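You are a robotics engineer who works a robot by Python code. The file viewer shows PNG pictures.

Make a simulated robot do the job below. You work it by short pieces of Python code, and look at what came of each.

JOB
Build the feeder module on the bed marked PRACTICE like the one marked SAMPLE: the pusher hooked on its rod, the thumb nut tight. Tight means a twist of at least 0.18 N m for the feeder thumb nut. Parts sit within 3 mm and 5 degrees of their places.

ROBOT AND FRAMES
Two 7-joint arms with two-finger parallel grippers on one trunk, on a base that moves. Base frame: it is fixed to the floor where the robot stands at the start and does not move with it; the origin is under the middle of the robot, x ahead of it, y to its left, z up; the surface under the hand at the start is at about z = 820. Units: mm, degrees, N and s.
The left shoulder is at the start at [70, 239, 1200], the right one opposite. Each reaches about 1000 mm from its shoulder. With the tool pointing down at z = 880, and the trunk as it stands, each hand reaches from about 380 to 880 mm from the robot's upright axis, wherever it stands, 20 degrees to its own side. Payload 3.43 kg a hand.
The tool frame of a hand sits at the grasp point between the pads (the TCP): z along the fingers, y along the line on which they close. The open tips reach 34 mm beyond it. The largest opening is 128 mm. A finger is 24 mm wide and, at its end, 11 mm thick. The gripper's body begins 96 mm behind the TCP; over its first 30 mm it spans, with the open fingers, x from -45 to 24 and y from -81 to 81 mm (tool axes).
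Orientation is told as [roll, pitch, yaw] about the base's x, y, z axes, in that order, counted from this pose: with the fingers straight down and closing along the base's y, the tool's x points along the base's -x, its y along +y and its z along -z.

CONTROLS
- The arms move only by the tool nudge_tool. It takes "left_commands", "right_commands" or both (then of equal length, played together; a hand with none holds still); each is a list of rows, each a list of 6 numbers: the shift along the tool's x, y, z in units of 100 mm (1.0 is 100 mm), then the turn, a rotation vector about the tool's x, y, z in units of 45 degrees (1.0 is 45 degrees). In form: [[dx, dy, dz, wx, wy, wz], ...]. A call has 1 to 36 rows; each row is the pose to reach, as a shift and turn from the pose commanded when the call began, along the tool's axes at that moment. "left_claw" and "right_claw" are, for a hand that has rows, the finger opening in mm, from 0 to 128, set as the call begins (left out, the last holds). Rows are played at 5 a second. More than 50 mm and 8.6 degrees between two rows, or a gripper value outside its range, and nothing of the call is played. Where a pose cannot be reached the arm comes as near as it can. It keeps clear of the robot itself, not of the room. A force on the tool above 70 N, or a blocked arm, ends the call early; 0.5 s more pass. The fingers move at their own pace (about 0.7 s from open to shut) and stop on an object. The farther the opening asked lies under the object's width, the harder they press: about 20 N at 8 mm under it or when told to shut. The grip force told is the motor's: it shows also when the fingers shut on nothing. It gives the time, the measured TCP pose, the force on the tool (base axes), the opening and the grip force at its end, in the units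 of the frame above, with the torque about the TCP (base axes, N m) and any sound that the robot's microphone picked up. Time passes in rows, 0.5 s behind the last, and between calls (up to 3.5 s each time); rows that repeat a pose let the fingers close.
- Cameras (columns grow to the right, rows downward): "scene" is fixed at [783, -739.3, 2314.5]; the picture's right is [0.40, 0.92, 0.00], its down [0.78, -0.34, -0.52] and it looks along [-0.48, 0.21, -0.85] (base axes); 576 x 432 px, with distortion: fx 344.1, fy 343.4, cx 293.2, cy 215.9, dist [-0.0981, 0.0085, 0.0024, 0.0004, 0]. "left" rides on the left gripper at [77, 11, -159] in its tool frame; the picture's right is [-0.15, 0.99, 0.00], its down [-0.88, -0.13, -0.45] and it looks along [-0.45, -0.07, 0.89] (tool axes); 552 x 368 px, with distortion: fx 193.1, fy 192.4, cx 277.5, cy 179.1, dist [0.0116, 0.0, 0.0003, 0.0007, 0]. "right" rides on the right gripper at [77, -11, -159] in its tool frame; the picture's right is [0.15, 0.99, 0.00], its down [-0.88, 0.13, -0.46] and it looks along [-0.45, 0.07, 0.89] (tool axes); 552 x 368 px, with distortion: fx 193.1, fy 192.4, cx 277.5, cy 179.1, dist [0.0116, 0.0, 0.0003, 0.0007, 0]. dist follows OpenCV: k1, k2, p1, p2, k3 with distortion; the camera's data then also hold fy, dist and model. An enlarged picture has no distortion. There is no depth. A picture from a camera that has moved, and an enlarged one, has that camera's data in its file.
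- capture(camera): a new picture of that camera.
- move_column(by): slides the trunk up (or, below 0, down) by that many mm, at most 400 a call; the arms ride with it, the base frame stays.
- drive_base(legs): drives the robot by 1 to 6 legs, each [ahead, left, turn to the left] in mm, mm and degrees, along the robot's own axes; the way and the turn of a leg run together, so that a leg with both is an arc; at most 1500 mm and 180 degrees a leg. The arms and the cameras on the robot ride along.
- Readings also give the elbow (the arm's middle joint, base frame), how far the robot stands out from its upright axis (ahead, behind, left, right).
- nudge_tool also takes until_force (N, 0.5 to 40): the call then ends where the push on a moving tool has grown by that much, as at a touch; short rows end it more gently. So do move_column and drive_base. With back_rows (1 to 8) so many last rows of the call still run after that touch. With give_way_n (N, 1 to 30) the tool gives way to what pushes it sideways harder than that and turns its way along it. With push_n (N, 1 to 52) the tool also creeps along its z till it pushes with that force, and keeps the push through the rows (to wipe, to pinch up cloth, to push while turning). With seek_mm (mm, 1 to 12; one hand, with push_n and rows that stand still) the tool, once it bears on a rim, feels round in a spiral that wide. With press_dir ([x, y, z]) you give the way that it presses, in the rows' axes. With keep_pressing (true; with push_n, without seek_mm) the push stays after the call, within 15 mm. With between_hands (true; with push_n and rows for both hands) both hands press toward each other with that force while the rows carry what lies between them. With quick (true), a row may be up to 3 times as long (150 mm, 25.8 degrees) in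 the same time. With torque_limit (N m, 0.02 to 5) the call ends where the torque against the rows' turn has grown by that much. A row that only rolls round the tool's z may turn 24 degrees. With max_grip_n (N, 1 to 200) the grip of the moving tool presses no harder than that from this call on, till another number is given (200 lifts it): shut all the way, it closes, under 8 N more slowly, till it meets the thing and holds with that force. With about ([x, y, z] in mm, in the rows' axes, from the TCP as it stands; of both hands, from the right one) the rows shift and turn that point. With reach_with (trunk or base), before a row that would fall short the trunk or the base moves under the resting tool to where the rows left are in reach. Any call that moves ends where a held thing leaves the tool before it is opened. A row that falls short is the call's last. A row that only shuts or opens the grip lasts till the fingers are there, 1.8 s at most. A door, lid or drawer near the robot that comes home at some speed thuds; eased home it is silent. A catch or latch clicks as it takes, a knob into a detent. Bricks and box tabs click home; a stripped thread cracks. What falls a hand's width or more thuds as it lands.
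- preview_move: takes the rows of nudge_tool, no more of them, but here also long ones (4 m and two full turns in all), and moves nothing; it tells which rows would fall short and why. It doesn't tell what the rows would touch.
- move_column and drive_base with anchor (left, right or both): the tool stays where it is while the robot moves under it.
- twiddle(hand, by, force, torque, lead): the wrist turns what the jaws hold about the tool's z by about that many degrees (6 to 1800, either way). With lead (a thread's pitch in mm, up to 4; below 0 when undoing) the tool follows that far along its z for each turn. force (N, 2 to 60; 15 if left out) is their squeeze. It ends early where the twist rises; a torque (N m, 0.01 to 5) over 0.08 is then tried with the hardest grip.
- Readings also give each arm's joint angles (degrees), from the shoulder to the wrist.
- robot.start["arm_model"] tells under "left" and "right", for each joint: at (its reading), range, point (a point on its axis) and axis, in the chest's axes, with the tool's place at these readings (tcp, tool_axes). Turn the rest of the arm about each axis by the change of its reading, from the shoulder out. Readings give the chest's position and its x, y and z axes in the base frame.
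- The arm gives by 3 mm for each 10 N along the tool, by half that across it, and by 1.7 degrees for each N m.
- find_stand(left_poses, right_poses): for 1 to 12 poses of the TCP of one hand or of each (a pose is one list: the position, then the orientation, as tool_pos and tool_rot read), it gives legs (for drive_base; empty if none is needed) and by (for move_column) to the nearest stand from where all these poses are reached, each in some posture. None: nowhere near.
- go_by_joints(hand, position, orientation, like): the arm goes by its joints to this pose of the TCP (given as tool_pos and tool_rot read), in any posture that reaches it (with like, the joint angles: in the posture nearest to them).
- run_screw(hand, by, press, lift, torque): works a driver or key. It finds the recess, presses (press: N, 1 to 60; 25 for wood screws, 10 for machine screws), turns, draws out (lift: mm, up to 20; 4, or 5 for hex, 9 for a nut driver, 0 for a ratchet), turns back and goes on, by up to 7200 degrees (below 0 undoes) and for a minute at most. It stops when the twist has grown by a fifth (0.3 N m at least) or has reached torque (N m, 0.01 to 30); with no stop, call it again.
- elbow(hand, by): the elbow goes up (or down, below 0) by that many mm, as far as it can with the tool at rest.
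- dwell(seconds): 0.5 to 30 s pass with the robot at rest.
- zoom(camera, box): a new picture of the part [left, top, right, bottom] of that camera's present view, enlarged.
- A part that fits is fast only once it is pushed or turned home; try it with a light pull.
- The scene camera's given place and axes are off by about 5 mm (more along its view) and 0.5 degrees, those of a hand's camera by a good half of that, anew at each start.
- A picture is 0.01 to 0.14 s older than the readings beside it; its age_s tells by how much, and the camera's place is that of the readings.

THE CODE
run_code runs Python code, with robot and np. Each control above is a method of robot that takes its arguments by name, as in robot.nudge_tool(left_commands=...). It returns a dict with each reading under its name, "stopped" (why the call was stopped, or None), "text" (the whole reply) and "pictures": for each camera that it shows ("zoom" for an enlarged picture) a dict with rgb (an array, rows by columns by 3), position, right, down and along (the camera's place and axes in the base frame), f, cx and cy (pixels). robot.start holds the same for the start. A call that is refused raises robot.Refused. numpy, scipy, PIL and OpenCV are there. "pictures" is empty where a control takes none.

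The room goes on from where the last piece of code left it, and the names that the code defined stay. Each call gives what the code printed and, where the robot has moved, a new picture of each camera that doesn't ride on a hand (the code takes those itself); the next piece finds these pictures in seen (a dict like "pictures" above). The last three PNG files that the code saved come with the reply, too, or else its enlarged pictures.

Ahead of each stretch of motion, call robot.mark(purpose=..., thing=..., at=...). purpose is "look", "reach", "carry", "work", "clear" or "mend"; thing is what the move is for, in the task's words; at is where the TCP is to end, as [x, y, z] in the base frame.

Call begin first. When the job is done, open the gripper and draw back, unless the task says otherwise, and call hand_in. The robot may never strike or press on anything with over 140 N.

Request:
begin()

```text
The code runs in /workdir/runs/start0.
t: 0.0
left_tool_pos: [509.1, 115.6, 1171.5]
left_tool_rot: [0.1, 0.0, 0.0]
left_force: [-1.4, -0.2, -0.2]
left_ft_torque: [0.01, -0.02, 0.0]
left_grip_width: 127.9
left_gripper_force: 0.0
left_joint angles: [103.4, 30.5, -73.3, 110.1, -70.5, 107.5, -95.6]
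left_elbow: [444.4, 429.9, 1296.7]
right_tool_pos: [514.0, -376.9, 1108.1]
right_tool_rot: [0.1, 0.1, 0.0]
right_force: [0.0, 0.8, -0.7]
right_ft_torque: [-0.01, 0.04, 0.02]
right_grip_width: 127.9
right_gripper_force: 0.1
right_joint angles: [-28.1, 132.2, 26.2, 112.9, 121.8, -69.1, 36.9]
right_elbow: [236.8, -546.2, 1449.7]
trunk travel left (down, up): [-680.0, 260.0]
robot x, y, heading: [-3.1, 1.6, 0.1]
stands out: [571.0, 299.0, 504.0, 637.0]
chest position: [3.8, -0.8, 1199.3]
chest axes: [[1.0, 0.0, -0.0037], [0.0, 1.0, 0.0008], [0.0037, -0.0008, 1.0]]
at 0 s; pictures: scene
```

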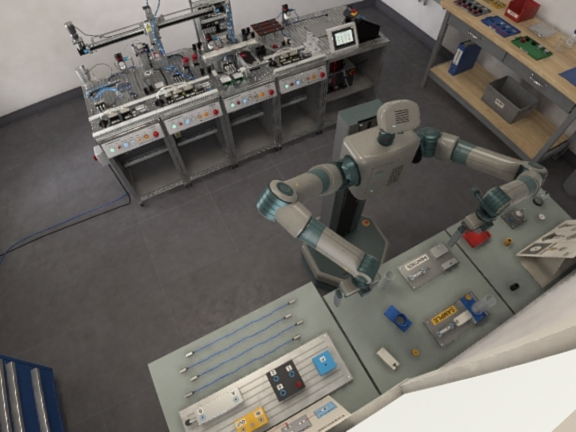

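```python
from PIL import Image
import os
print(robot.start.keys())
print(robot.start["arm_model"])
def save(p,name,scale=1):
    im=Image.fromarray(p['rgb'])
    if scale!=1: im=im.resize((int(im.width*scale),int(im.height*scale)),Image.LANCZOS)
    im.save(name)
z=robot.zoom(camera="scene",box=[360,220,520,380]);print(z['text']);save(z['pictures']['zoom'],'z1.png')
print({k:v for k,v in z['pictures']['zoom'].items() if k!='rgb'},z['pictures']['zoom']['rgb'].shape)
l=robot.capture(camera="left");save(l['pictures']['left'],'l.png',2)
r=robot.capture(camera="right");save(r['pictures']['right'],'r.png',2)
print({k:v for k,v in r['pictures']['right'].items() if k!='rgb'})
```

```text
dict_keys(['stopped', 'text', 't', 'left_tool_pos', 'left_tool_rot', 'left_force', 'left_ft_torque', 'left_grip_width', 'left_gripper_force', 'left_joint angles', 'left_elbow', 'right_tool_pos', 'right_tool_rot', 'right_force', 'right_ft_torque', 'right_grip_width', 'right_gripper_force', 'right_joint angles', 'right_elbow', 'trunk travel left (down, up)', 'robot x, y, heading', 'stands out', 'chest position', 'chest axes', 'pictures', 'arm_model'])
{'left': {'at': [103.35, 30.49, -73.26, 110.07, -70.46, 107.45, -95.65], 'range': [[-66.0, 170.0], [-23.0, 147.0], [-147.0, 147.0], [2.0, 144.0], [-164.0, 164.0], [-115.0, 115.0], [-172.0, 172.0]], 'point': [[65.5, 164.3, 0.5], [65.5, 240.4, 0.4], [173.2, 305.6, 26.3], [437.6, 430.9, 99.7], [477.8, 335.0, 142.8], [499.0, 117.8, 211.8], [499.4, 117.8, 156.8]], 'axis': [[0.0, -1.0, 0.0008], [-0.2346, 0.0008, 0.9721], [-0.8377, -0.5075, -0.2018], [0.3667, -0.2489, -0.8964], [-0.0927, 0.949, -0.3015], [0.995, 0.0992, 0.0065], [-0.0066, 0.001, 1.0]], 'slides': [False, False, False, False, False, False, False], 'tcp': [500.6, 117.6, -24.2], 'tool_axes':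 [[-1.0, -0.0008, -0.0066], [-0.0008, 1.0, -0.001], [0.0066, -0.001, -1.0]]}, 'right': {'at': [-28.07, 132.22, 26.22, 112.93, 121.81, -69.14, 36.93], 'range': [[-66.0, 170.0], [-23.0, 147.0], [-147.0, 147.0], [2.0, 144.0], [-164.0, 164.0], [-115.0, 115.0], [-172.0, 172.0]], 'point': [[65.5, -162.3, 0.7], [65.5, -238.5, 0.8], [105.9, -333.6, 77.2], [230.9, -545.8, 251.3], [333.1, -503.8, 229.7], [504.5, -375.2, 149.2], [504.8, -375.3, 94.2]], 'axis': [[0.0, -1.0, 0.0008], [-0.8841, 0.0004, 0.4673], [0.314, -0.74, 0.5947], [-0.0802, 0.6035, 0.7933], [0.7489, 0.5617, -0.3517], [0.6012, -0.7991, 0.0042], [0.0063, -0.0005, -1.0]], 'slides': [False, False, False, False, False, False, False], 'tcp': [506.0, -375.3, -86.8], 'tool_axes': [[-1.0, -0.0005, -0.0063], [-0.0005, 1.0, -0.0005], [0.0063, -0.0005, -1.0]]}}
2.54 times; it has an f, cx and cy of its own
{'position': array([ 783. , -739.3, 2314.5]), 'right': array([0.4036, 0.915 , 0.    ]), 'down': array([ 0.7812, -0.3445, -0.5207]), 'along': array([-0.4764,  0.2101, -0.8538]), 'f': 872.8, 'cx': -105.1, 'cy': -9.9, 'age_s': 0.033} (435, 576, 3)
{'position': array([ 436.3, -388.3, 1268.5]), 'right': array([-1.460e-01,  9.892e-01,  7.000e-04]), 'down': array([0.8819, 0.1298, 0.4531]), 'along': array([ 0.4481,  0.0668, -0.8915]), 'f': 193.1, 'cx': 277.5, 'cy': 179.1, 'fy': 192.4, 'dist': array([0.0116, 0.    , 0.0003, 0.0007, 0.    ]), 'model': 'radial', 'age_s': 0.054}
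at 0 s; pictures: z1.png, l.png, r.png
```

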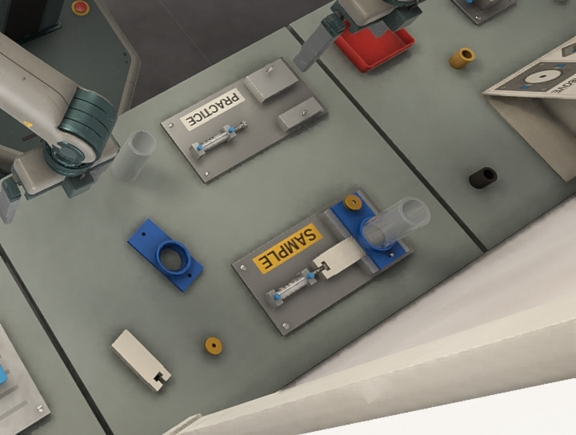

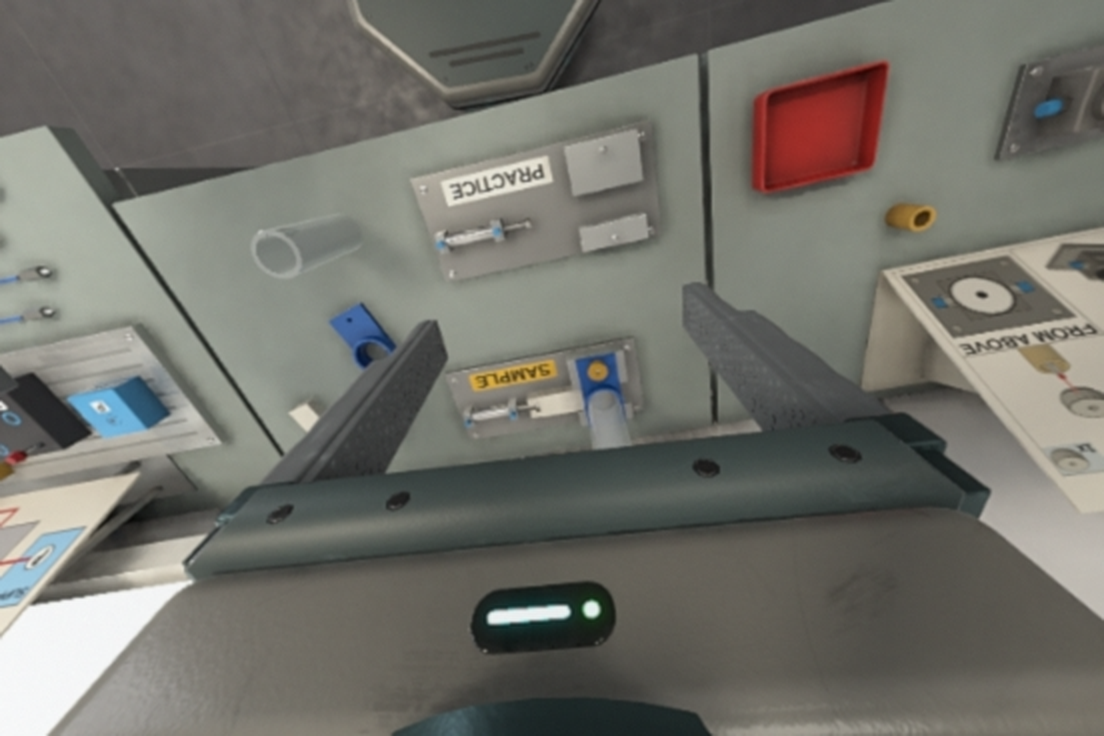

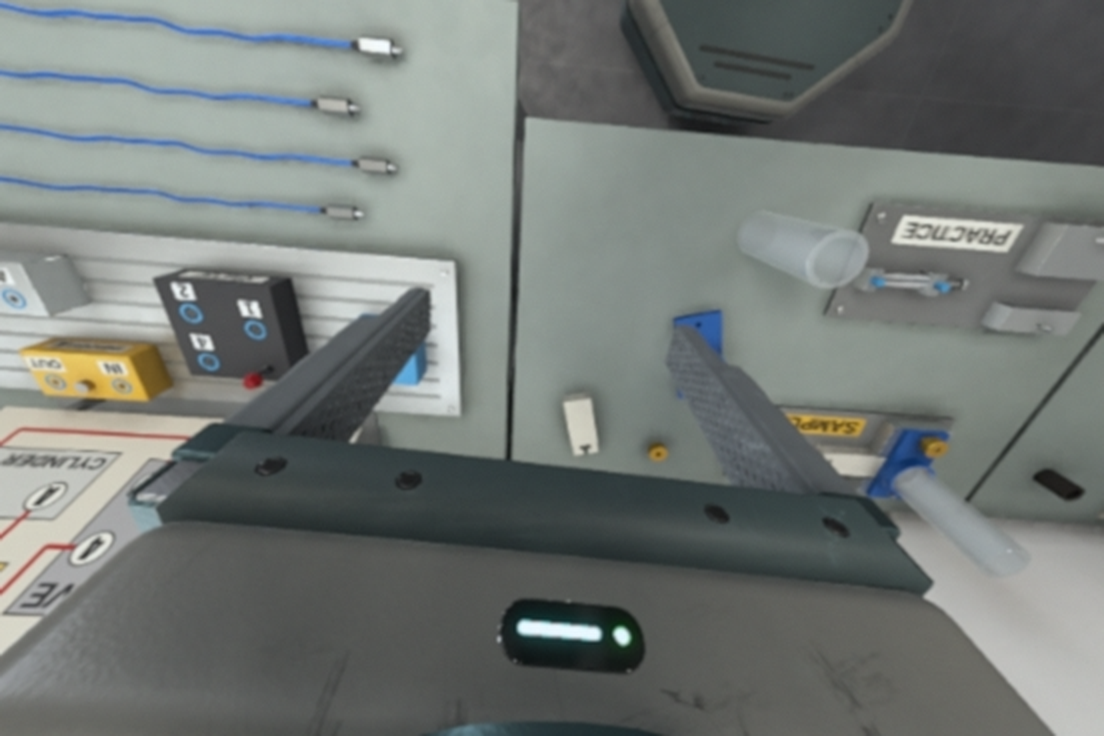

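```python
Z={}
def zm(cam,box,name,scale=2):
    z=robot.zoom(camera=cam,box=box); p=z['pictures']['zoom']; Z[name]=p; save(p,name+'.png',scale); print(name,z['text'],p['rgb'].shape); return p
zm('scene',[418,274,514,346],'s_sample')
zm('scene',[384,230,480,302],'s_prac')
zm('scene',[350,300,446,372],'s_parts')
```

```text
s_sample 5.39 times; it has an f, cx and cy of its own (435, 576, 3)
s_prac 5.65 times; it has an f, cx and cy of its own (435, 576, 3)
s_parts 5.62 times; it has an f, cx and cy of its own (435, 576, 3)
at 0 s; pictures: s_sample.png, s_prac.png, s_parts.png
```

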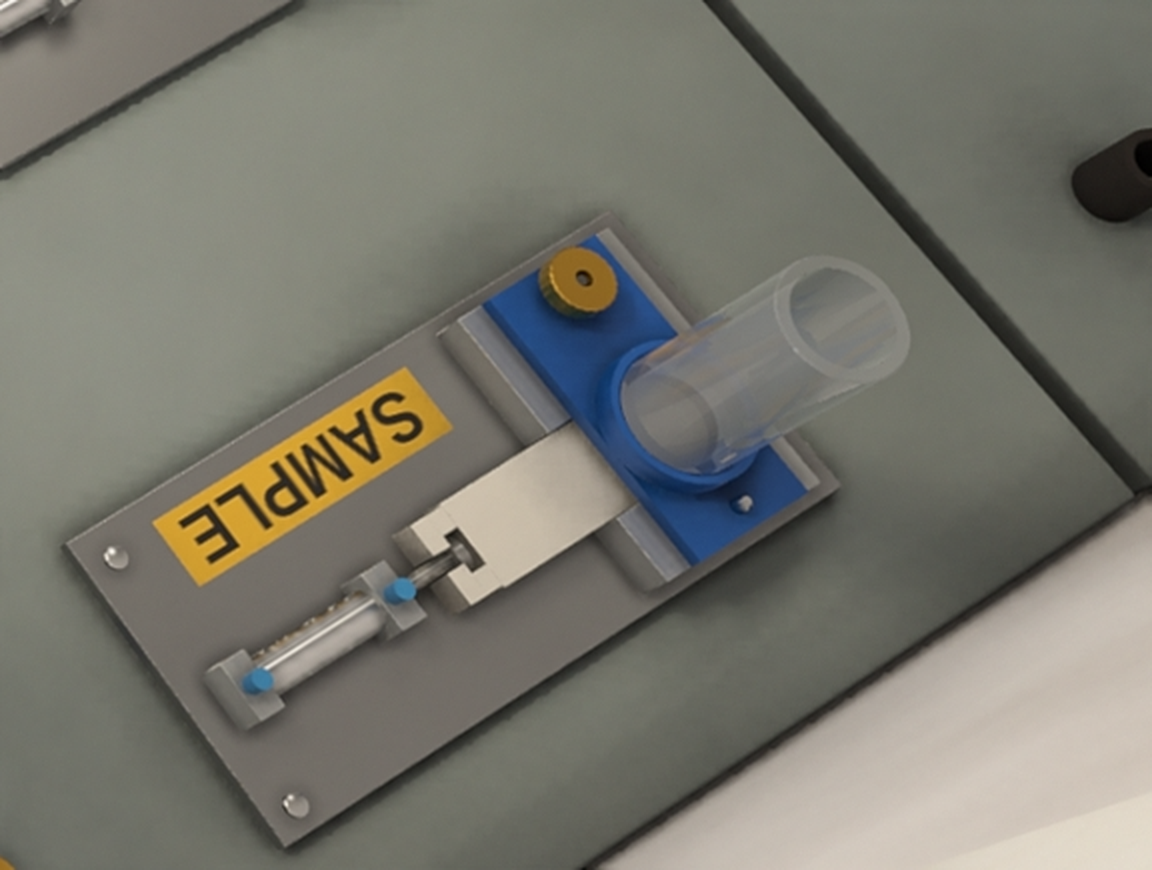

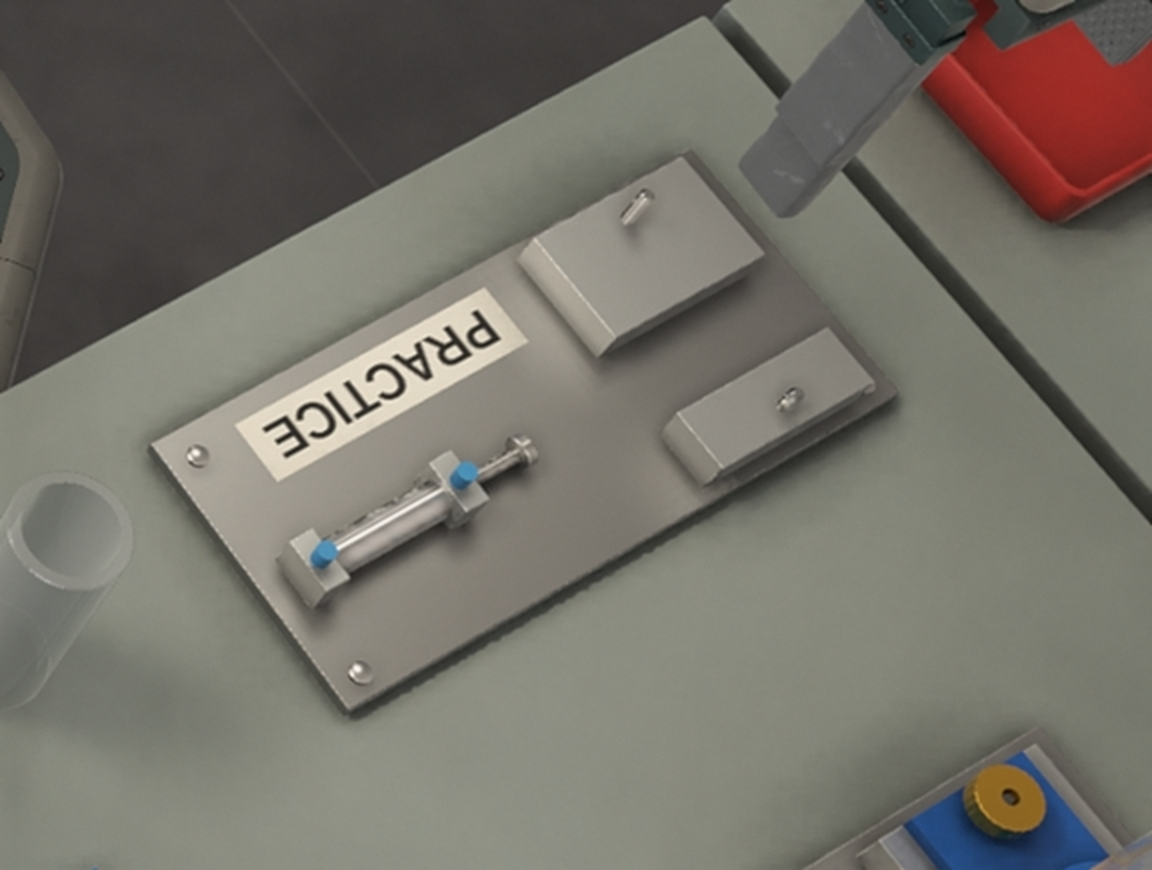

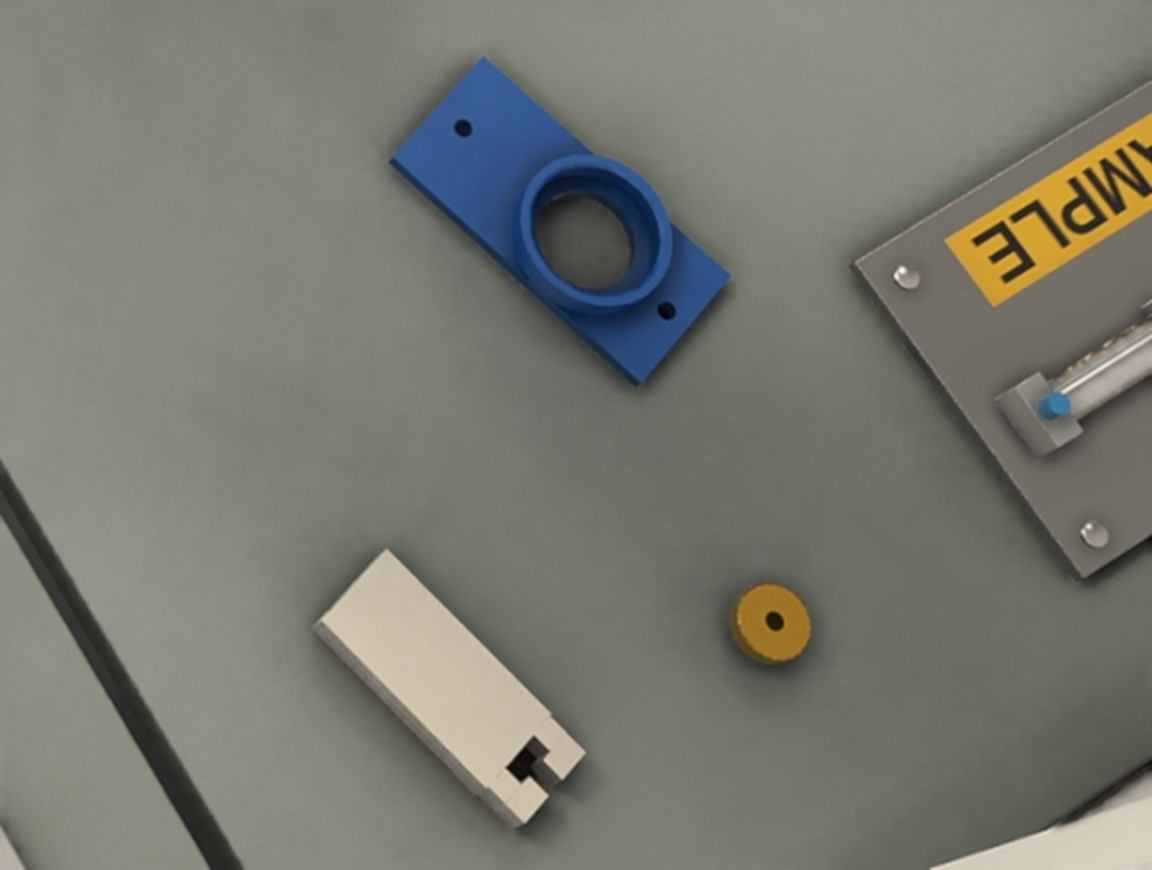

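```python
zm('left',[215,155,335,235],'l_sample')
zm('left',[200,55,335,145],'l_prac')
zm('right',[405,90,552,188],'r_prac')
```

```text
l_sample 4.60 times; it has an f, cx and cy of its own (372, 552, 3)
l_prac 4.09 times; it has an f, cx and cy of its own (372, 552, 3)
r_prac 3.82 times; it has an f, cx and cy of its own (372, 552, 3)
at 0 s; pictures: l_sample.png, l_prac.png, r_prac.png
```

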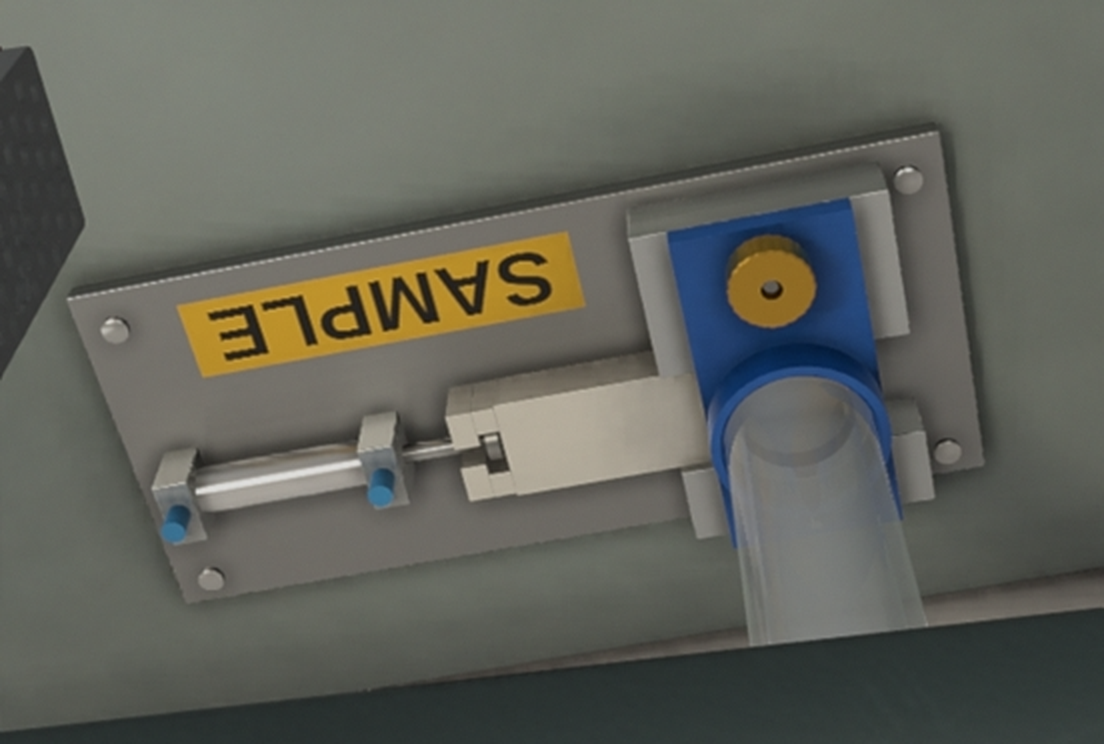

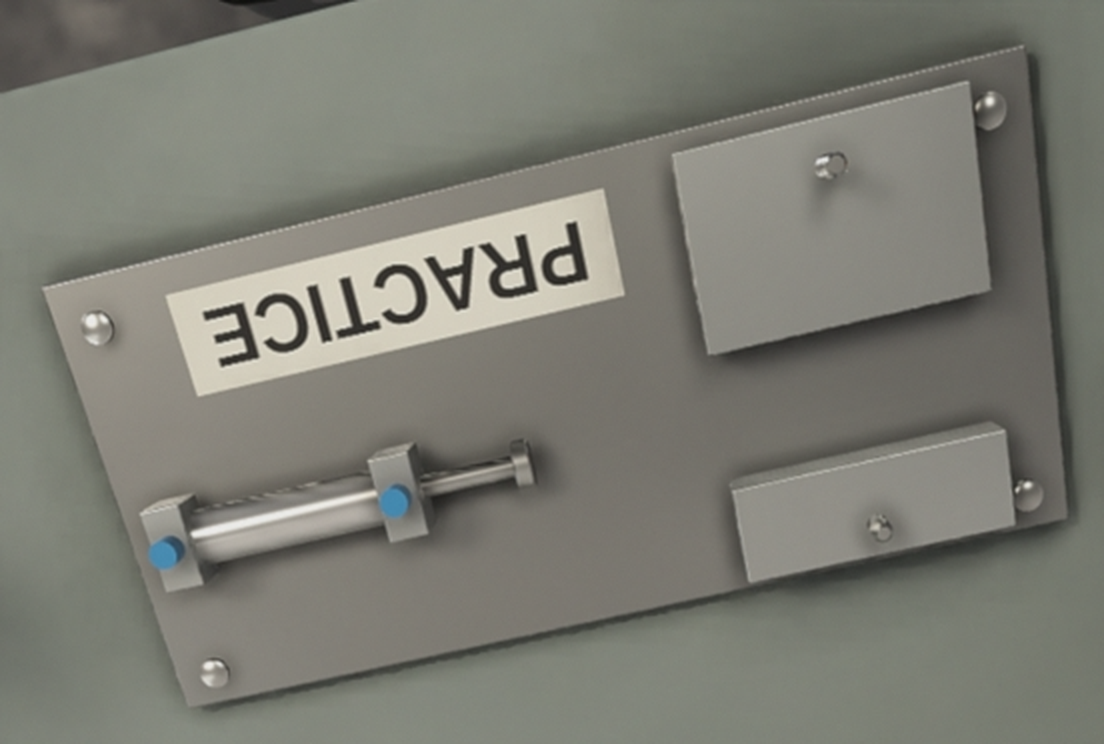

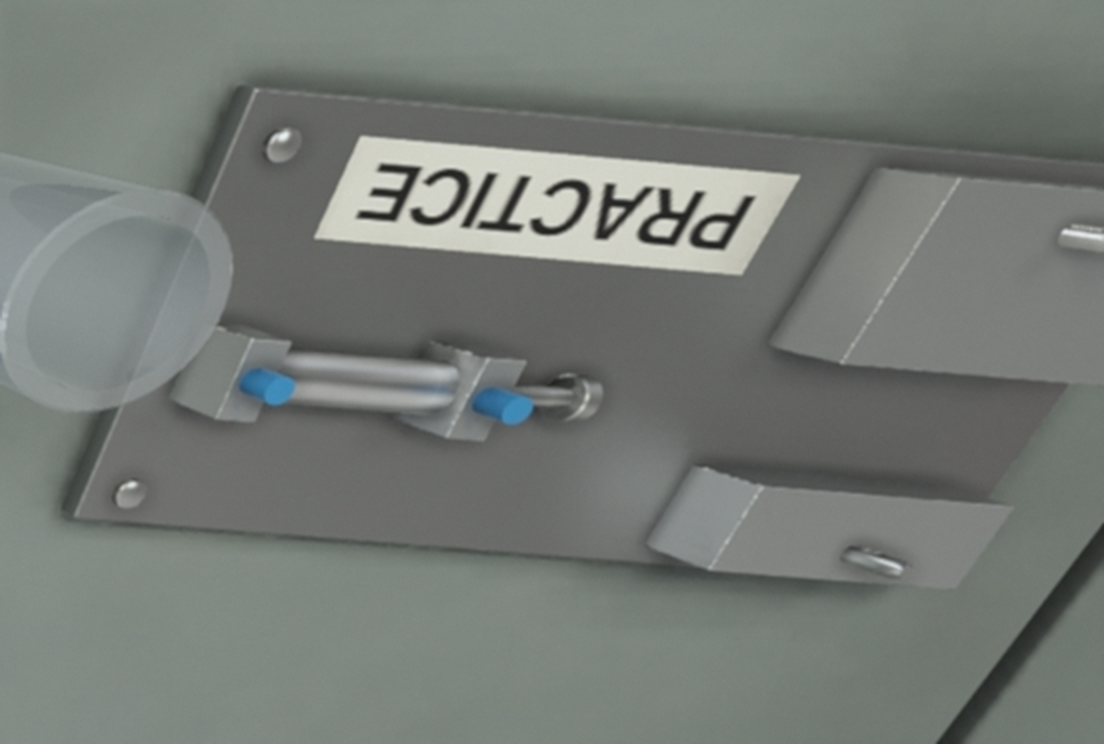

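```python
zm('right',[262,180,354,241],'r_parts')
zm('left',[115,85,215,152],'l_tube')
zm('left',[130,140,230,220],'l_parts')
```

```text
r_parts 6.01 times; it has an f, cx and cy of its own (372, 552, 3)
l_tube 5.55 times; it has an f, cx and cy of its own (372, 552, 3)
l_parts 4.64 times; it has an f, cx and cy of its own (372, 552, 3)
at 0 s; pictures: r_parts.png, l_tube.png, l_parts.png
```

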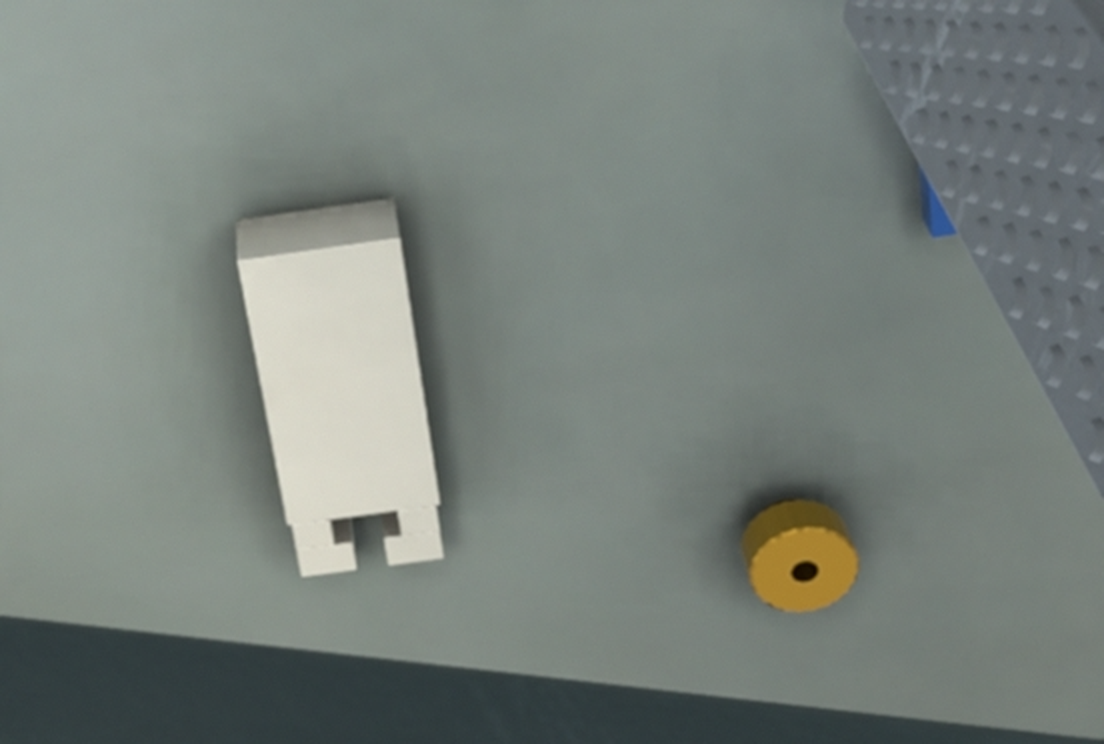

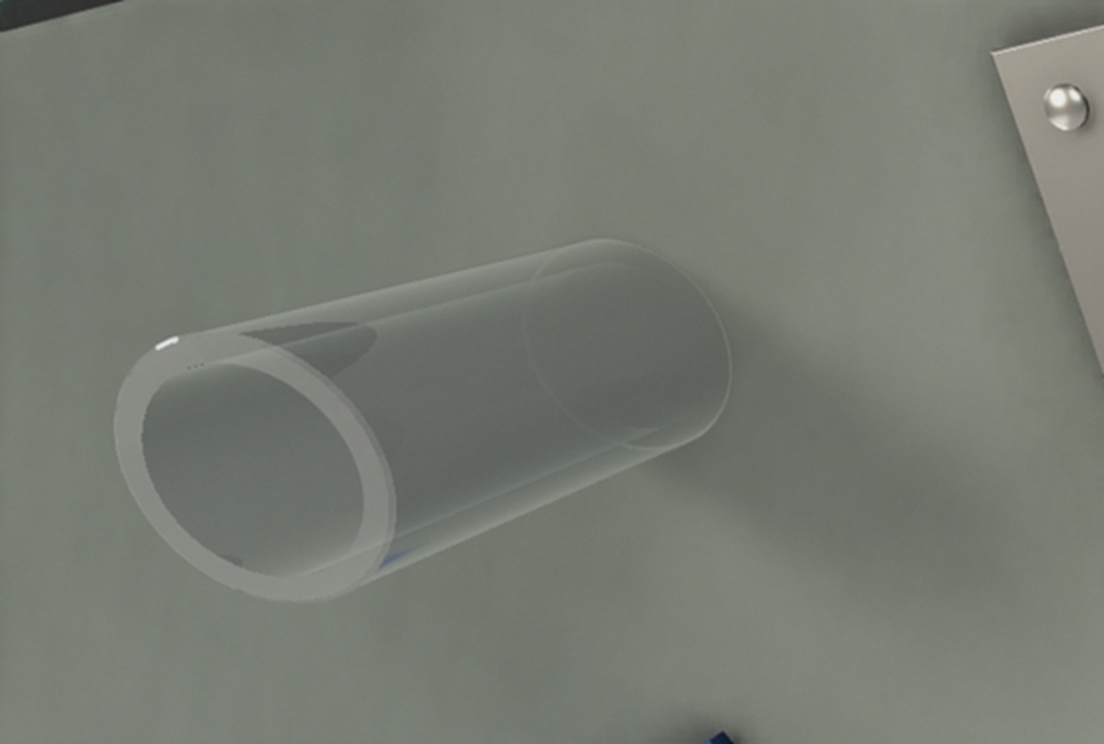

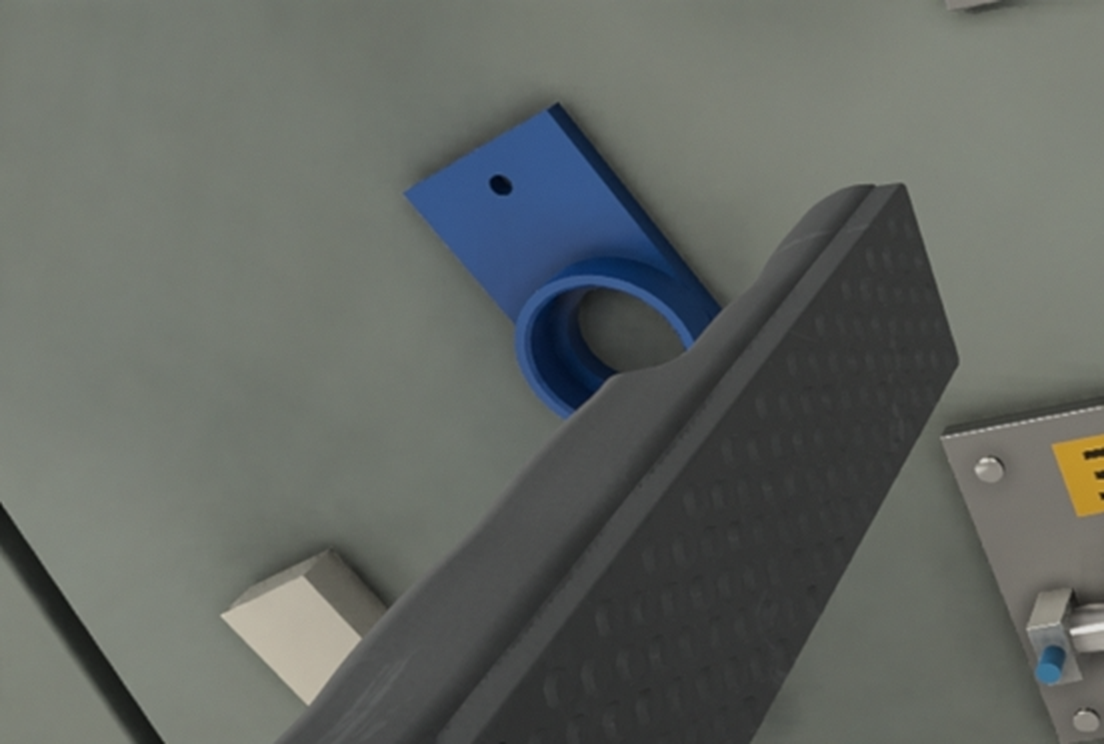

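```python
zm('scene',[360,240,456,312],'s_tube')
zm('right',[330,95,450,185],'r_tube')
zm('right',[400,195,530,295],'r_sample')
```

```text
s_tube 5.73 times; it has an f, cx and cy of its own (435, 576, 3)
r_tube 4.13 times; it has an f, cx and cy of its own (372, 552, 3)
r_sample 3.74 times; it has an f, cx and cy of its own (372, 552, 3)
at 0 s; pictures: s_tube.png, r_tube.png, r_sample.png
```

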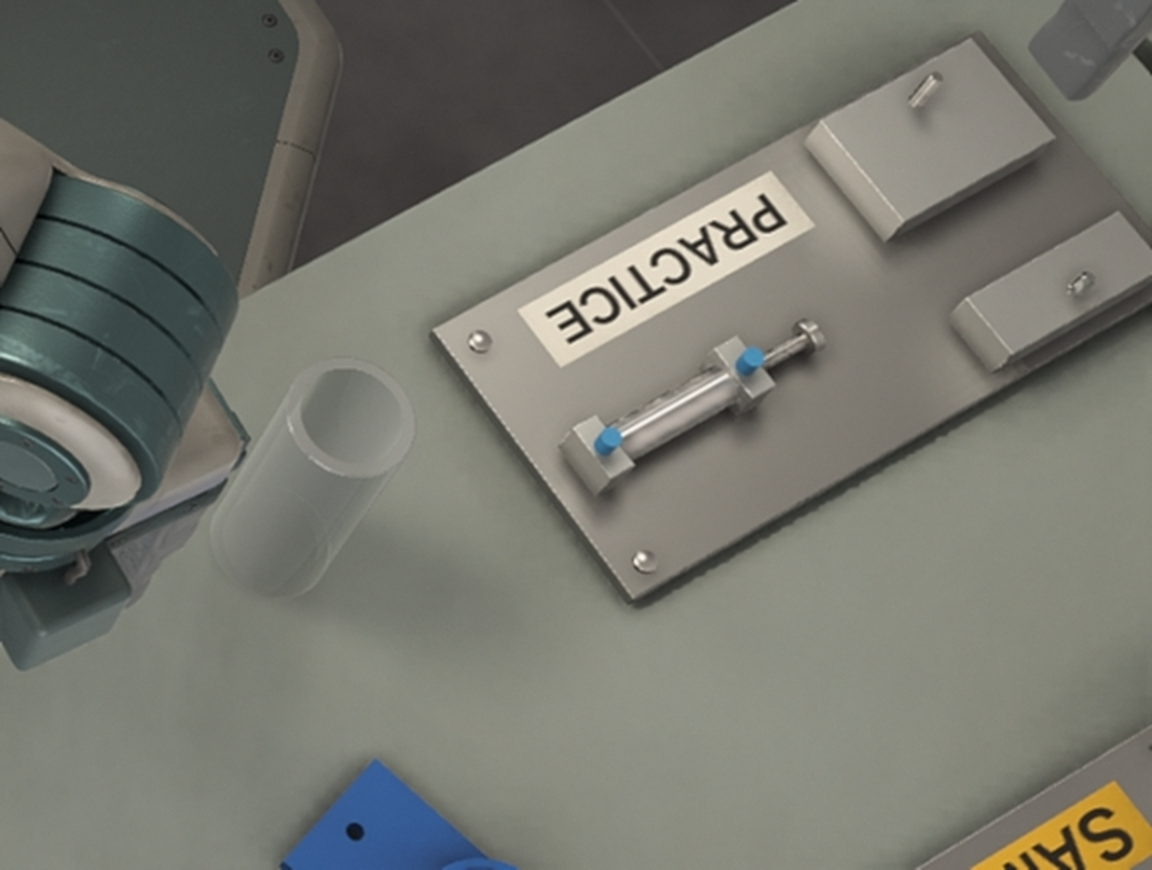

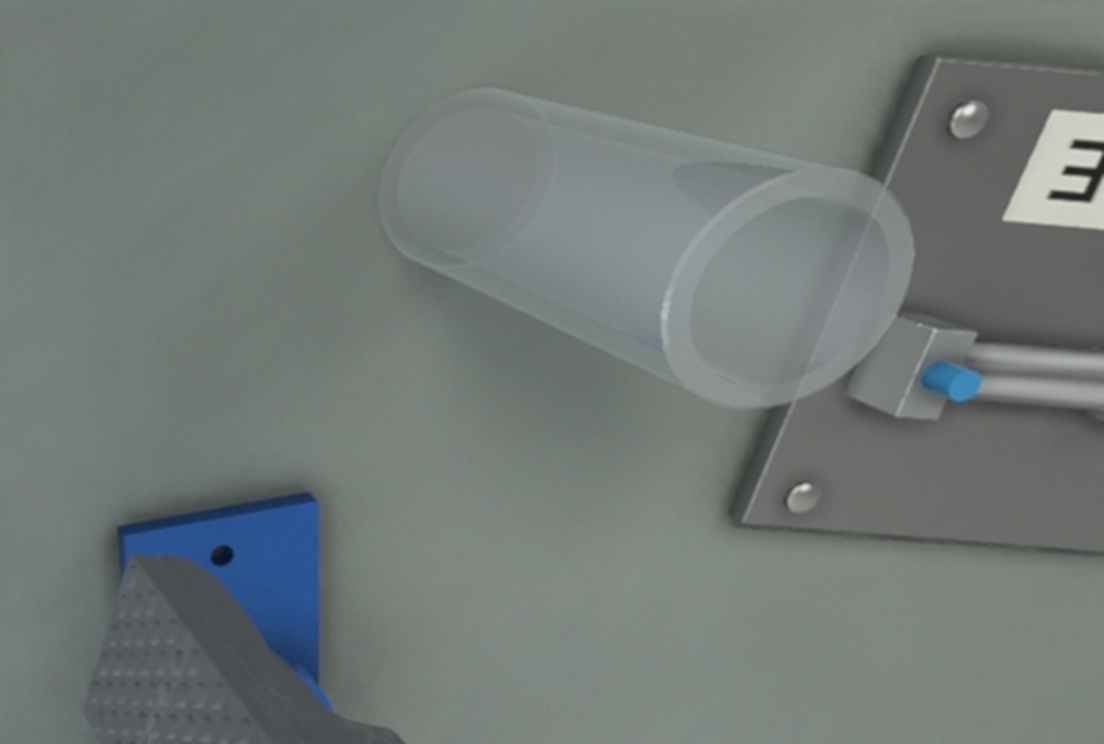

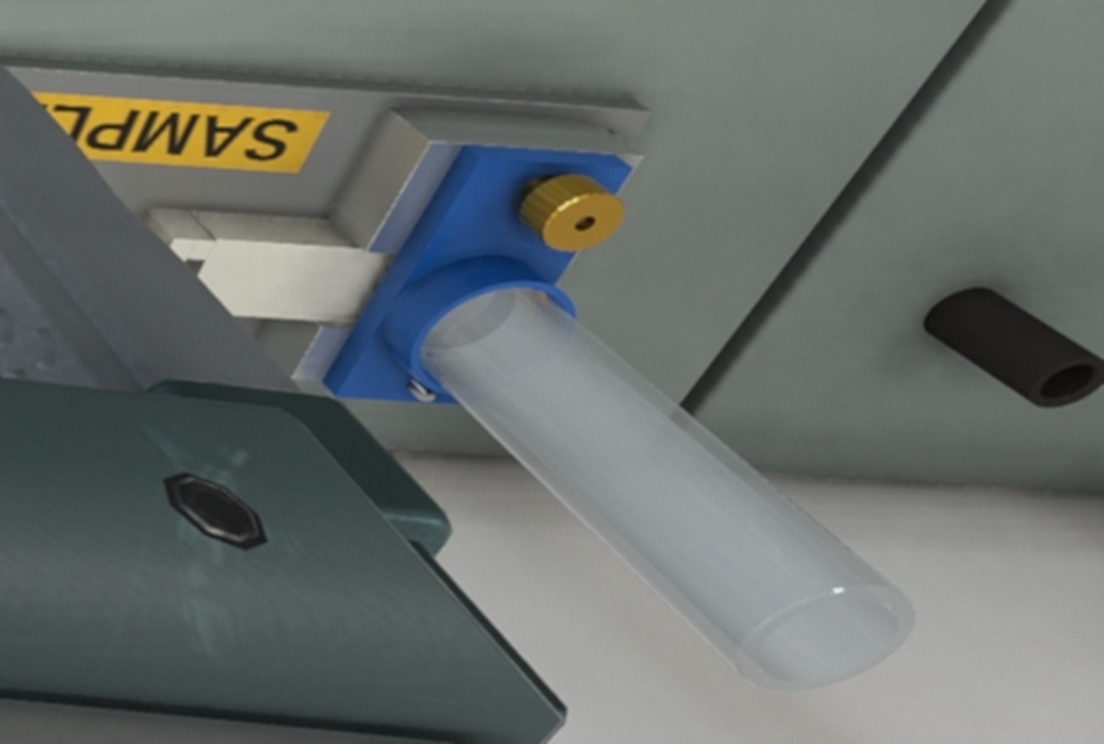

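```python
from scipy.spatial.transform import Rotation as Rot
from scipy.optimize import least_squares
np.set_printoptions(precision=2,suppress=True,linewidth=160)
def camR(p): return np.stack([p['right'],p['down'],p['along']],1).astype(float)
def camof(n): return {'s':'scene','l':'left','r':'right'}[n[0]]
CORR={'scene':np.zeros(6),'left':np.zeros(6),'right':np.zeros(6)}
def pose(n,corr=None):
    p=Z[n]; c=(corr or CORR)[camof(n)]
    R=camR(p); U,_,Vt=np.linalg.svd(R); R=U@Vt
    return np.array(p['position'])+R@c[:3], R@Rot.from_rotvec(np.radians(c[3:])).as_matrix()
def ray(n,uv,corr=None,s=2):
    p=Z[n]; o,R=pose(n,corr)
    u=(uv[0]+.5)/s-.5; v=(uv[1]+.5)/s-.5
    d=R@np.array([(u-p['cx'])/p['f'],(v-p['cy'])/p.get('fy',p['f']),1]); return o,d/np.linalg.norm(d)
def proj(n,X,corr=None,s=2):
    p=Z[n]; o,R=pose(n,corr); c=(np.array(X,float)-o)@R
    u=c[...,0]/c[...,2]*p['f']+p['cx']; v=c[...,1]/c[...,2]*p.get('fy',p['f'])+p['cy']
    return np.stack([(u+.5)*s-.5,(v+.5)*s-.5],-1)
def onz(n,uv,z,corr=None):
    o,d=ray(n,uv,corr); return o+d*(z-o[2])/d[2]
def tri(obs,corr=None):
    A=np.zeros((3,3));b=np.zeros(3);rs=[]
    for n,uv in obs:
        o,d=ray(n,uv,corr);M=np.eye(3)-np.outer(d,d);A+=M;b+=M@o;rs.append((o,M))
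    X=np.linalg.solve(A,b); return X,np.array([np.linalg.norm(M@(X-o)) for o,M in rs])
OBS={
'p_scr1':[('s_prac',(198,455)),('l_prac',(97,328)),('r_prac',(283,145))],
'p_scr2':[('s_prac',(360,672)),('l_prac',(215,673)),('r_prac',(130,493))],
'p_blue1':[('s_prac',(324,551)),('l_prac',(163,554)),('r_prac',(280,390))],
'p_blue2':[('s_prac',(466,472)),('l_prac',(394,503)),('r_prac',(517,409))],
'p_lab1':[('s_prac',(235,424)),('l_prac',(166,296)),('r_prac',(360,136))],
'p_lab2':[('s_prac',(276,481)),('l_prac',(198,396)),('r_prac',(315,238))],
'p_lab3':[('s_prac',(528,341)),('l_prac',(624,294)),('r_prac',(742,275))],
'p_lab4':[('s_prac',(485,288)),('l_prac',(604,188)),('r_prac',(800,175))],
'p_A1':[('s_prac',(536,238)),('l_prac',(673,155)),('r_prac',(961,179))],
'p_A2':[('s_prac',(615,338)),('l_prac',(709,354)),('r_prac',(843,362))],
'p_A3':[('s_prac',(765,254)),('l_prac',(990,288))],
'p_A4':[('s_prac',(682,157)),('l_prac',(969,82))],
'p_B1':[('s_prac',(678,413)),('l_prac',(732,489)),('r_prac',(762,486))],
'p_B2':[('s_prac',(724,471)),('l_prac',(750,581)),('r_prac',(710,569))],
'p_B3':[('s_prac',(876,382)),('l_prac',(1014,524)),('r_prac',(957,587))],
'p_B4':[('s_prac',(828,327)),('l_prac',(1005,430)),('r_prac',(1012,507))],
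'p_stud':[('s_prac',(646,196)),('l_prac',(835,165))],
'p_pin':[('s_prac',(794,395)),('l_prac',(882,531)),('r_prac',(898,567))],
's_scr1':[('s_sample',(116,557)),('l_sample',(115,330))],
's_scr2':[('s_sample',(295,804)),('l_sample',(211,579))],
's_lab3':[('s_sample',(453,430)),('l_sample',(585,306)),('r_sample',(299,172))],
's_lab4':[('s_sample',(406,367)),('l_sample',(568,232)),('r_sample',(330,112))],
's_nut':[('s_sample',(584,278)),('l_sample',(771,289)),('r_sample',(585,223))],
's_blue1':[('s_sample',(261,680)),('l_sample',(174,531))],
's_blue2':[('s_sample',(403,590)),('l_sample',(380,494))],
's_A1':[('s_sample',(457,321)),('l_sample',(630,238)),('r_sample',(431,142))],
's_push1':[('s_sample',(410,527)),('l_sample',(448,417)),('r_sample',(168,240))],
's_push2':[('s_sample',(470,605)),('l_sample',(470,501))],
's_hold1':[('s_sample',(488,303)),('l_sample',(670,241)),('r_sample',(476,156))],
'tube_top':[('s_tube',(351,417)),('l_tube',(254,468)),('r_tube',(789,288))],
'tube_bot':[('l_tube',(628,344)),('r_tube',(468,177))],
'h_hole1':[('s_parts',(463,128)),('l_parts',(500,185)),('r_tube',(222,555))],
'h_c1':[('s_parts',(485,57)),('l_parts',(549,110)),('r_tube',(318,501))],
'h_c2':[('s_parts',(393,158)),('l_parts',(404,194)),('r_tube',(122,536))],
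'nut':[('s_parts',(774,621)),('r_parts',(804,571))],
'pu1':[('s_parts',(388,549)),('r_parts',(400,238)),('l_parts',(303,576))],
'pu2':[('s_parts',(320,621)),('r_parts',(239,260)),('l_parts',(221,615))],
'pu3':[('s_parts',(586,752)),('r_parts',(443,558))],
'pu4':[('s_parts',(524,823)),('r_parts',(302,576))],
}
for k,o in OBS.items(): print(k,*tri(o))
def bundle(OBS,verbose=True):
    keys=list(OBS); X0=np.array([tri(OBS[k])[0] for k in keys]); cams=['scene','left','right']
    sig={'scene':np.array([4,4,7,.4,.4,.4]),'left':np.array([2,2,3,.25,.25,.25]),'right':np.array([2,2,3,.25,.25,.25])}
    def f(x):
        corr={c:x[6*i:6*i+6] for i,c in enumerate(cams)}; X=x[18:].reshape(-1,3); r=[]
        for k,P in zip(keys,X):
            for n,uv in OBS[k]: r+=list((proj(n,P,corr)-uv)/1.5)
        for c in cams: r+=list(corr[c]/sig[c])
        return np.array(r)
    s=least_squares(f,np.r_[np.zeros(18),X0.ravel()],loss='soft_l1')
    corr={c:s.x[6*i:6*i+6] for i,c in enumerate(cams)}
    return corr,dict(zip(keys,s.x[18:].reshape(-1,3)))
CORR,P=bundle(OBS); print(CORR)
for k,o in OBS.items(): print(k,P[k],tri(o)[1])
```

```text
p_scr1 [433.62 -33.84 833.68] [11.11  5.58  6.69]
p_scr2 [536.6  -27.09 835.19] [10.26  5.39  7.47]
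p_blue1 [494.53 -24.16 863.12] [10.51  5.37  6.89]
p_blue2 [489.88  45.32 864.12] [10.8   5.44  7.2 ]
p_lab1 [428.17 -12.07 832.2 ] [11.43  5.71  6.89]
p_lab2 [455.85 -10.47 832.86] [11.17  5.6   7.01]
p_lab3 [446.9  117.99 834.87] [11.84  5.46  7.87]
p_lab4 [419.32 116.78 833.42] [11.8   5.61  7.31]
p_A1 [414.49 136.65 854.71] [11.99  5.66  7.37]
p_A2 [464.56 139.3  855.49] [11.44  5.4   7.73]
p_A3 [456.98 211.49 877.28] [6.68 6.68]
p_A4 [408.08 209.09 874.41] [8.09 8.09]
p_B1 [501.69 141.36 856.31] [11.05  4.78  8.36]
p_B2 [528.71 143.41 856.08] [10.13  4.51  7.96]
p_B3 [522.86 221.07 858.1 ] [10.79  4.58  8.51]
p_B4 [496.39 219.37 857.45] [11.91  5.13  9.01]
p_stud [421.58 172.57 892.82] [7.97 7.97]
p_pin [516.72 181.06 869.76] [10.95  5.19  8.22]
s_scr1 [690.16 -62.78 841.24] [4.67 4.67]
s_scr2 [792.13 -55.62 841.17] [3.55 3.55]
s_lab3 [707.1   84.9  837.11] [8.34 4.31 8.55]
s_lab4 [679.75  83.43 836.93] [9.13 4.56 9.02]
s_nut [682.8  142.49 884.5 ] [9.19 3.78 9.45]
s_blue1 [750.84 -52.71 868.96] [3.89 3.89]
s_blue2 [745.08  15.68 871.34] [3.51 3.51]
s_A1 [674.51 102.97 857.19] [9.01 4.47 8.94]
s_push1 [732.54  36.3  852.87] [ 9.24  4.83 10.01]
s_push2 [759.51  41.22 860.57] [3.41 3.41]
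s_hold1 [674.14 114.93 863.37] [9.14 4.28 9.19]
tube_top [ 467.86 -151.3   955.61] [9.55 4.95 5.66]
tube_bot [ 473.01 -151.71  816.27] [0.22 0.22]
h_hole1 [ 579.66 -186.06  832.77] [8.83 5.41 6.78]
h_c1 [ 559.68 -163.26  831.76] [9.08 5.25 6.87]
h_c2 [ 578.53 -216.36  831.74] [8.84 5.58 6.79]
nut [ 768.34 -192.32  858.08] [4.76 4.76]
pu1 [ 697.93 -296.47  843.1 ] [6.9  6.79 5.64]
pu2 [ 708.89 -330.66  842.49] [6.67 6.28 5.81]
pu3 [ 777.07 -275.46  857.75] [3.66 3.66]
pu4 [ 787.47 -306.68  857.02] [3.09 3.09]
{'scene': array([ 0.17,  0.49, -2.72, -0.39,  0.19,  0.51]), 'left': array([-0.5 ,  0.49, -1.57, -0.01, -0.09, -0.06]), 'right': array([ 0.61, -0.6 ,  1.84,  0.03,  0.09, -0.09])}
p_scr1 [438.37 -34.92 828.83] [0.18 0.06 0.15]
p_scr2 [542.19 -27.79 828.37] [0.17 0.18 0.07]
p_blue1 [499.66 -24.78 857.63] [0.79 0.3  0.63]
p_blue2 [495.11  45.3  857.62] [0.35 0.2  0.25]
p_lab1 [432.97 -13.05 827.  ] [0.35 0.14 0.26]
p_lab2 [460.78 -11.19 827.29] [0.47 0.19 0.35]
p_lab3 [451.95 118.79 827.32] [0.18 0.18 0.34]
p_lab4 [424.11 117.25 826.78] [0.13 0.15 0.06]
p_A1 [419.27 137.23 847.99] [0.38 0.19 0.23]
p_A2 [469.74 140.57 847.7 ] [0.17 0.06 0.12]
p_A3 [464.29 220.14 847.41] [0.12 0.12]
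p_A4 [413.73 216.73 847.39] [0.14 0.14]
p_B1 [507.34 142.91 847.54] [0.42 0.37 0.19]
p_B2 [534.5  145.2  847.37] [0.72 0.44 0.46]
p_B3 [528.95 224.44 847.99] [0.73 0.45 0.57]
p_B4 [502.32 222.83 847.07] [0.41 0.09 0.34]
p_stud [428.02 177.46 870.  ] [0.18 0.18]
p_pin [522.65 183.72 860.49] [0.39 0.3  0.34]
s_scr1 [701.82 -67.27 828.75] [0.11 0.11]
s_scr2 [805.82 -60.34 828.63] [0.05 0.05]
s_lab3 [715.76  86.35 827.21] [0.49 0.19 0.64]
s_lab4 [688.07  84.79 826.93] [0.24 0.31 0.37]
s_nut [691.5  144.97 874.36] [0.29 0.14 0.2 ]
s_blue1 [763.8  -57.29 856.92] [0.03 0.03]
s_blue2 [759.01  12.68 857.01] [0.08 0.08]
s_A1 [682.74 104.76 847.4 ] [0.44 0.21 0.27]
s_push1 [741.62  36.99 843.12] [0.93 0.38 1.08]
s_push2 [774.14  38.93 845.13] [0.11 0.11]
s_hold1 [682.46 116.92 853.41] [0.23 0.16 0.2 ]
tube_top [ 472.26 -153.15  952.83] [0.21 0.08 0.15]
tube_bot [ 472.34 -152.92  818.75] [0.05 0.05]
h_hole1 [ 585.17 -188.    826.92] [0.03 0.04 0.06]
h_c1 [ 565.02 -165.1   826.01] [0.23 0.11 0.14]
h_c2 [ 583.98 -218.51  825.98] [0.19 0.13 0.18]
nut [ 782.65 -186.68  836.62] [0.2 0.2]
pu1 [ 704.65 -299.48  836.6 ] [0.16 0.11 0.08]
pu2 [ 715.67 -333.73  836.25] [0.5  0.46 0.05]
pu3 [ 791.38 -272.34  836.65] [0.22 0.22]
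pu4 [ 801.79 -304.55  836.49] [0. 0.]
at 0 s; pictures: none, as the robot has not moved
```

```python
R0=np.diag([-1.,1,-1])
def Rof(rot): return Rot.from_euler('xyz',rot,degrees=True).as_matrix()@R0
def rotof(R): return Rot.from_matrix(R@R0.T).as_euler('xyz',degrees=True)
S=robot.start
def rows_from(p0,Rb,poses):
    return [list(Rb.T@(np.array(p)-p0)/100)+list(np.degrees(Rot.from_matrix(Rb.T@R).as_rotvec())/45) for p,R in poses]
def prev(hand,wps):
    p0=np.array(S[hand+'_tool_pos']);Rb=Rof(S[hand+'_tool_rot'])
    rows=rows_from(p0,Rb,[(w[:3],Rof([0,0,w[3]])) for w in wps])
    r=robot.preview_move(**{hand+'_commands':rows}); print(r['text']); return r
r=prev('left',[(600,-20,1100,60),(680,-150,1050,130),(753,-302,950,198),(753,-302,857,198),(753,-302,920,198),(640,-100,950,150),(492,112,920,94),(492,112,864,94)])
print(r.keys())
r=prev('left',[(753,-302,950,18),(753,-302,857,18),(753,-302,920,18),(640,-100,950,-30),(492,112,920,-86),(492,112,864,-86)])
r=prev('right',[(753,-302,950,18),(753,-302,857,18),(753,-302,920,18),(640,-100,950,-30),(492,112,920,-86),(492,112,864,-86)])
zm('scene',[330,240,576,424],'s_wide')
zm('right',[380,215,552,330],'r_wall')
zm('left',[0,200,180,320],'l_wall')
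```

```text
left hand would fall short: row 3, 4, 5, 6 (row 3: joint 2 at its end (1 is at the shoulder); short by 144.0 mm and 212.0 degrees; another posture of the arm reaches the last pose; with reach_with the robot looks for a place from which the rows are in reach)
dict_keys(['stopped', 'text', 'left hand would fall short', 'pictures'])
left hand would fall short: row 1, 2, 3, 4, 5, 6 (row 1: joint 2 at its end (1 is at the shoulder); short by 131.0 mm and 4.0 degrees; another posture of the arm reaches the last pose; with reach_with the robot looks for a place from which the rows are in reach)
right hand would fall short: row 1, 2, 3, 4, 5, 6 (row 1: joint 1, 2 at its end (1 is at the shoulder); short by 55.0 mm and 3.0 degrees; another posture of the arm reaches the last pose; with reach_with the robot looks for a place from which the rows are in reach)
s_wide 2.05 times; it has an f, cx and cy of its own (435, 576, 3)
r_wall 3.25 times; it has an f, cx and cy of its own (372, 552, 3)
l_wall 3.11 times; it has an f, cx and cy of its own (372, 552, 3)
at 0 s; pictures: scene, s_wide.png, r_wall.png, l_wall.png
```

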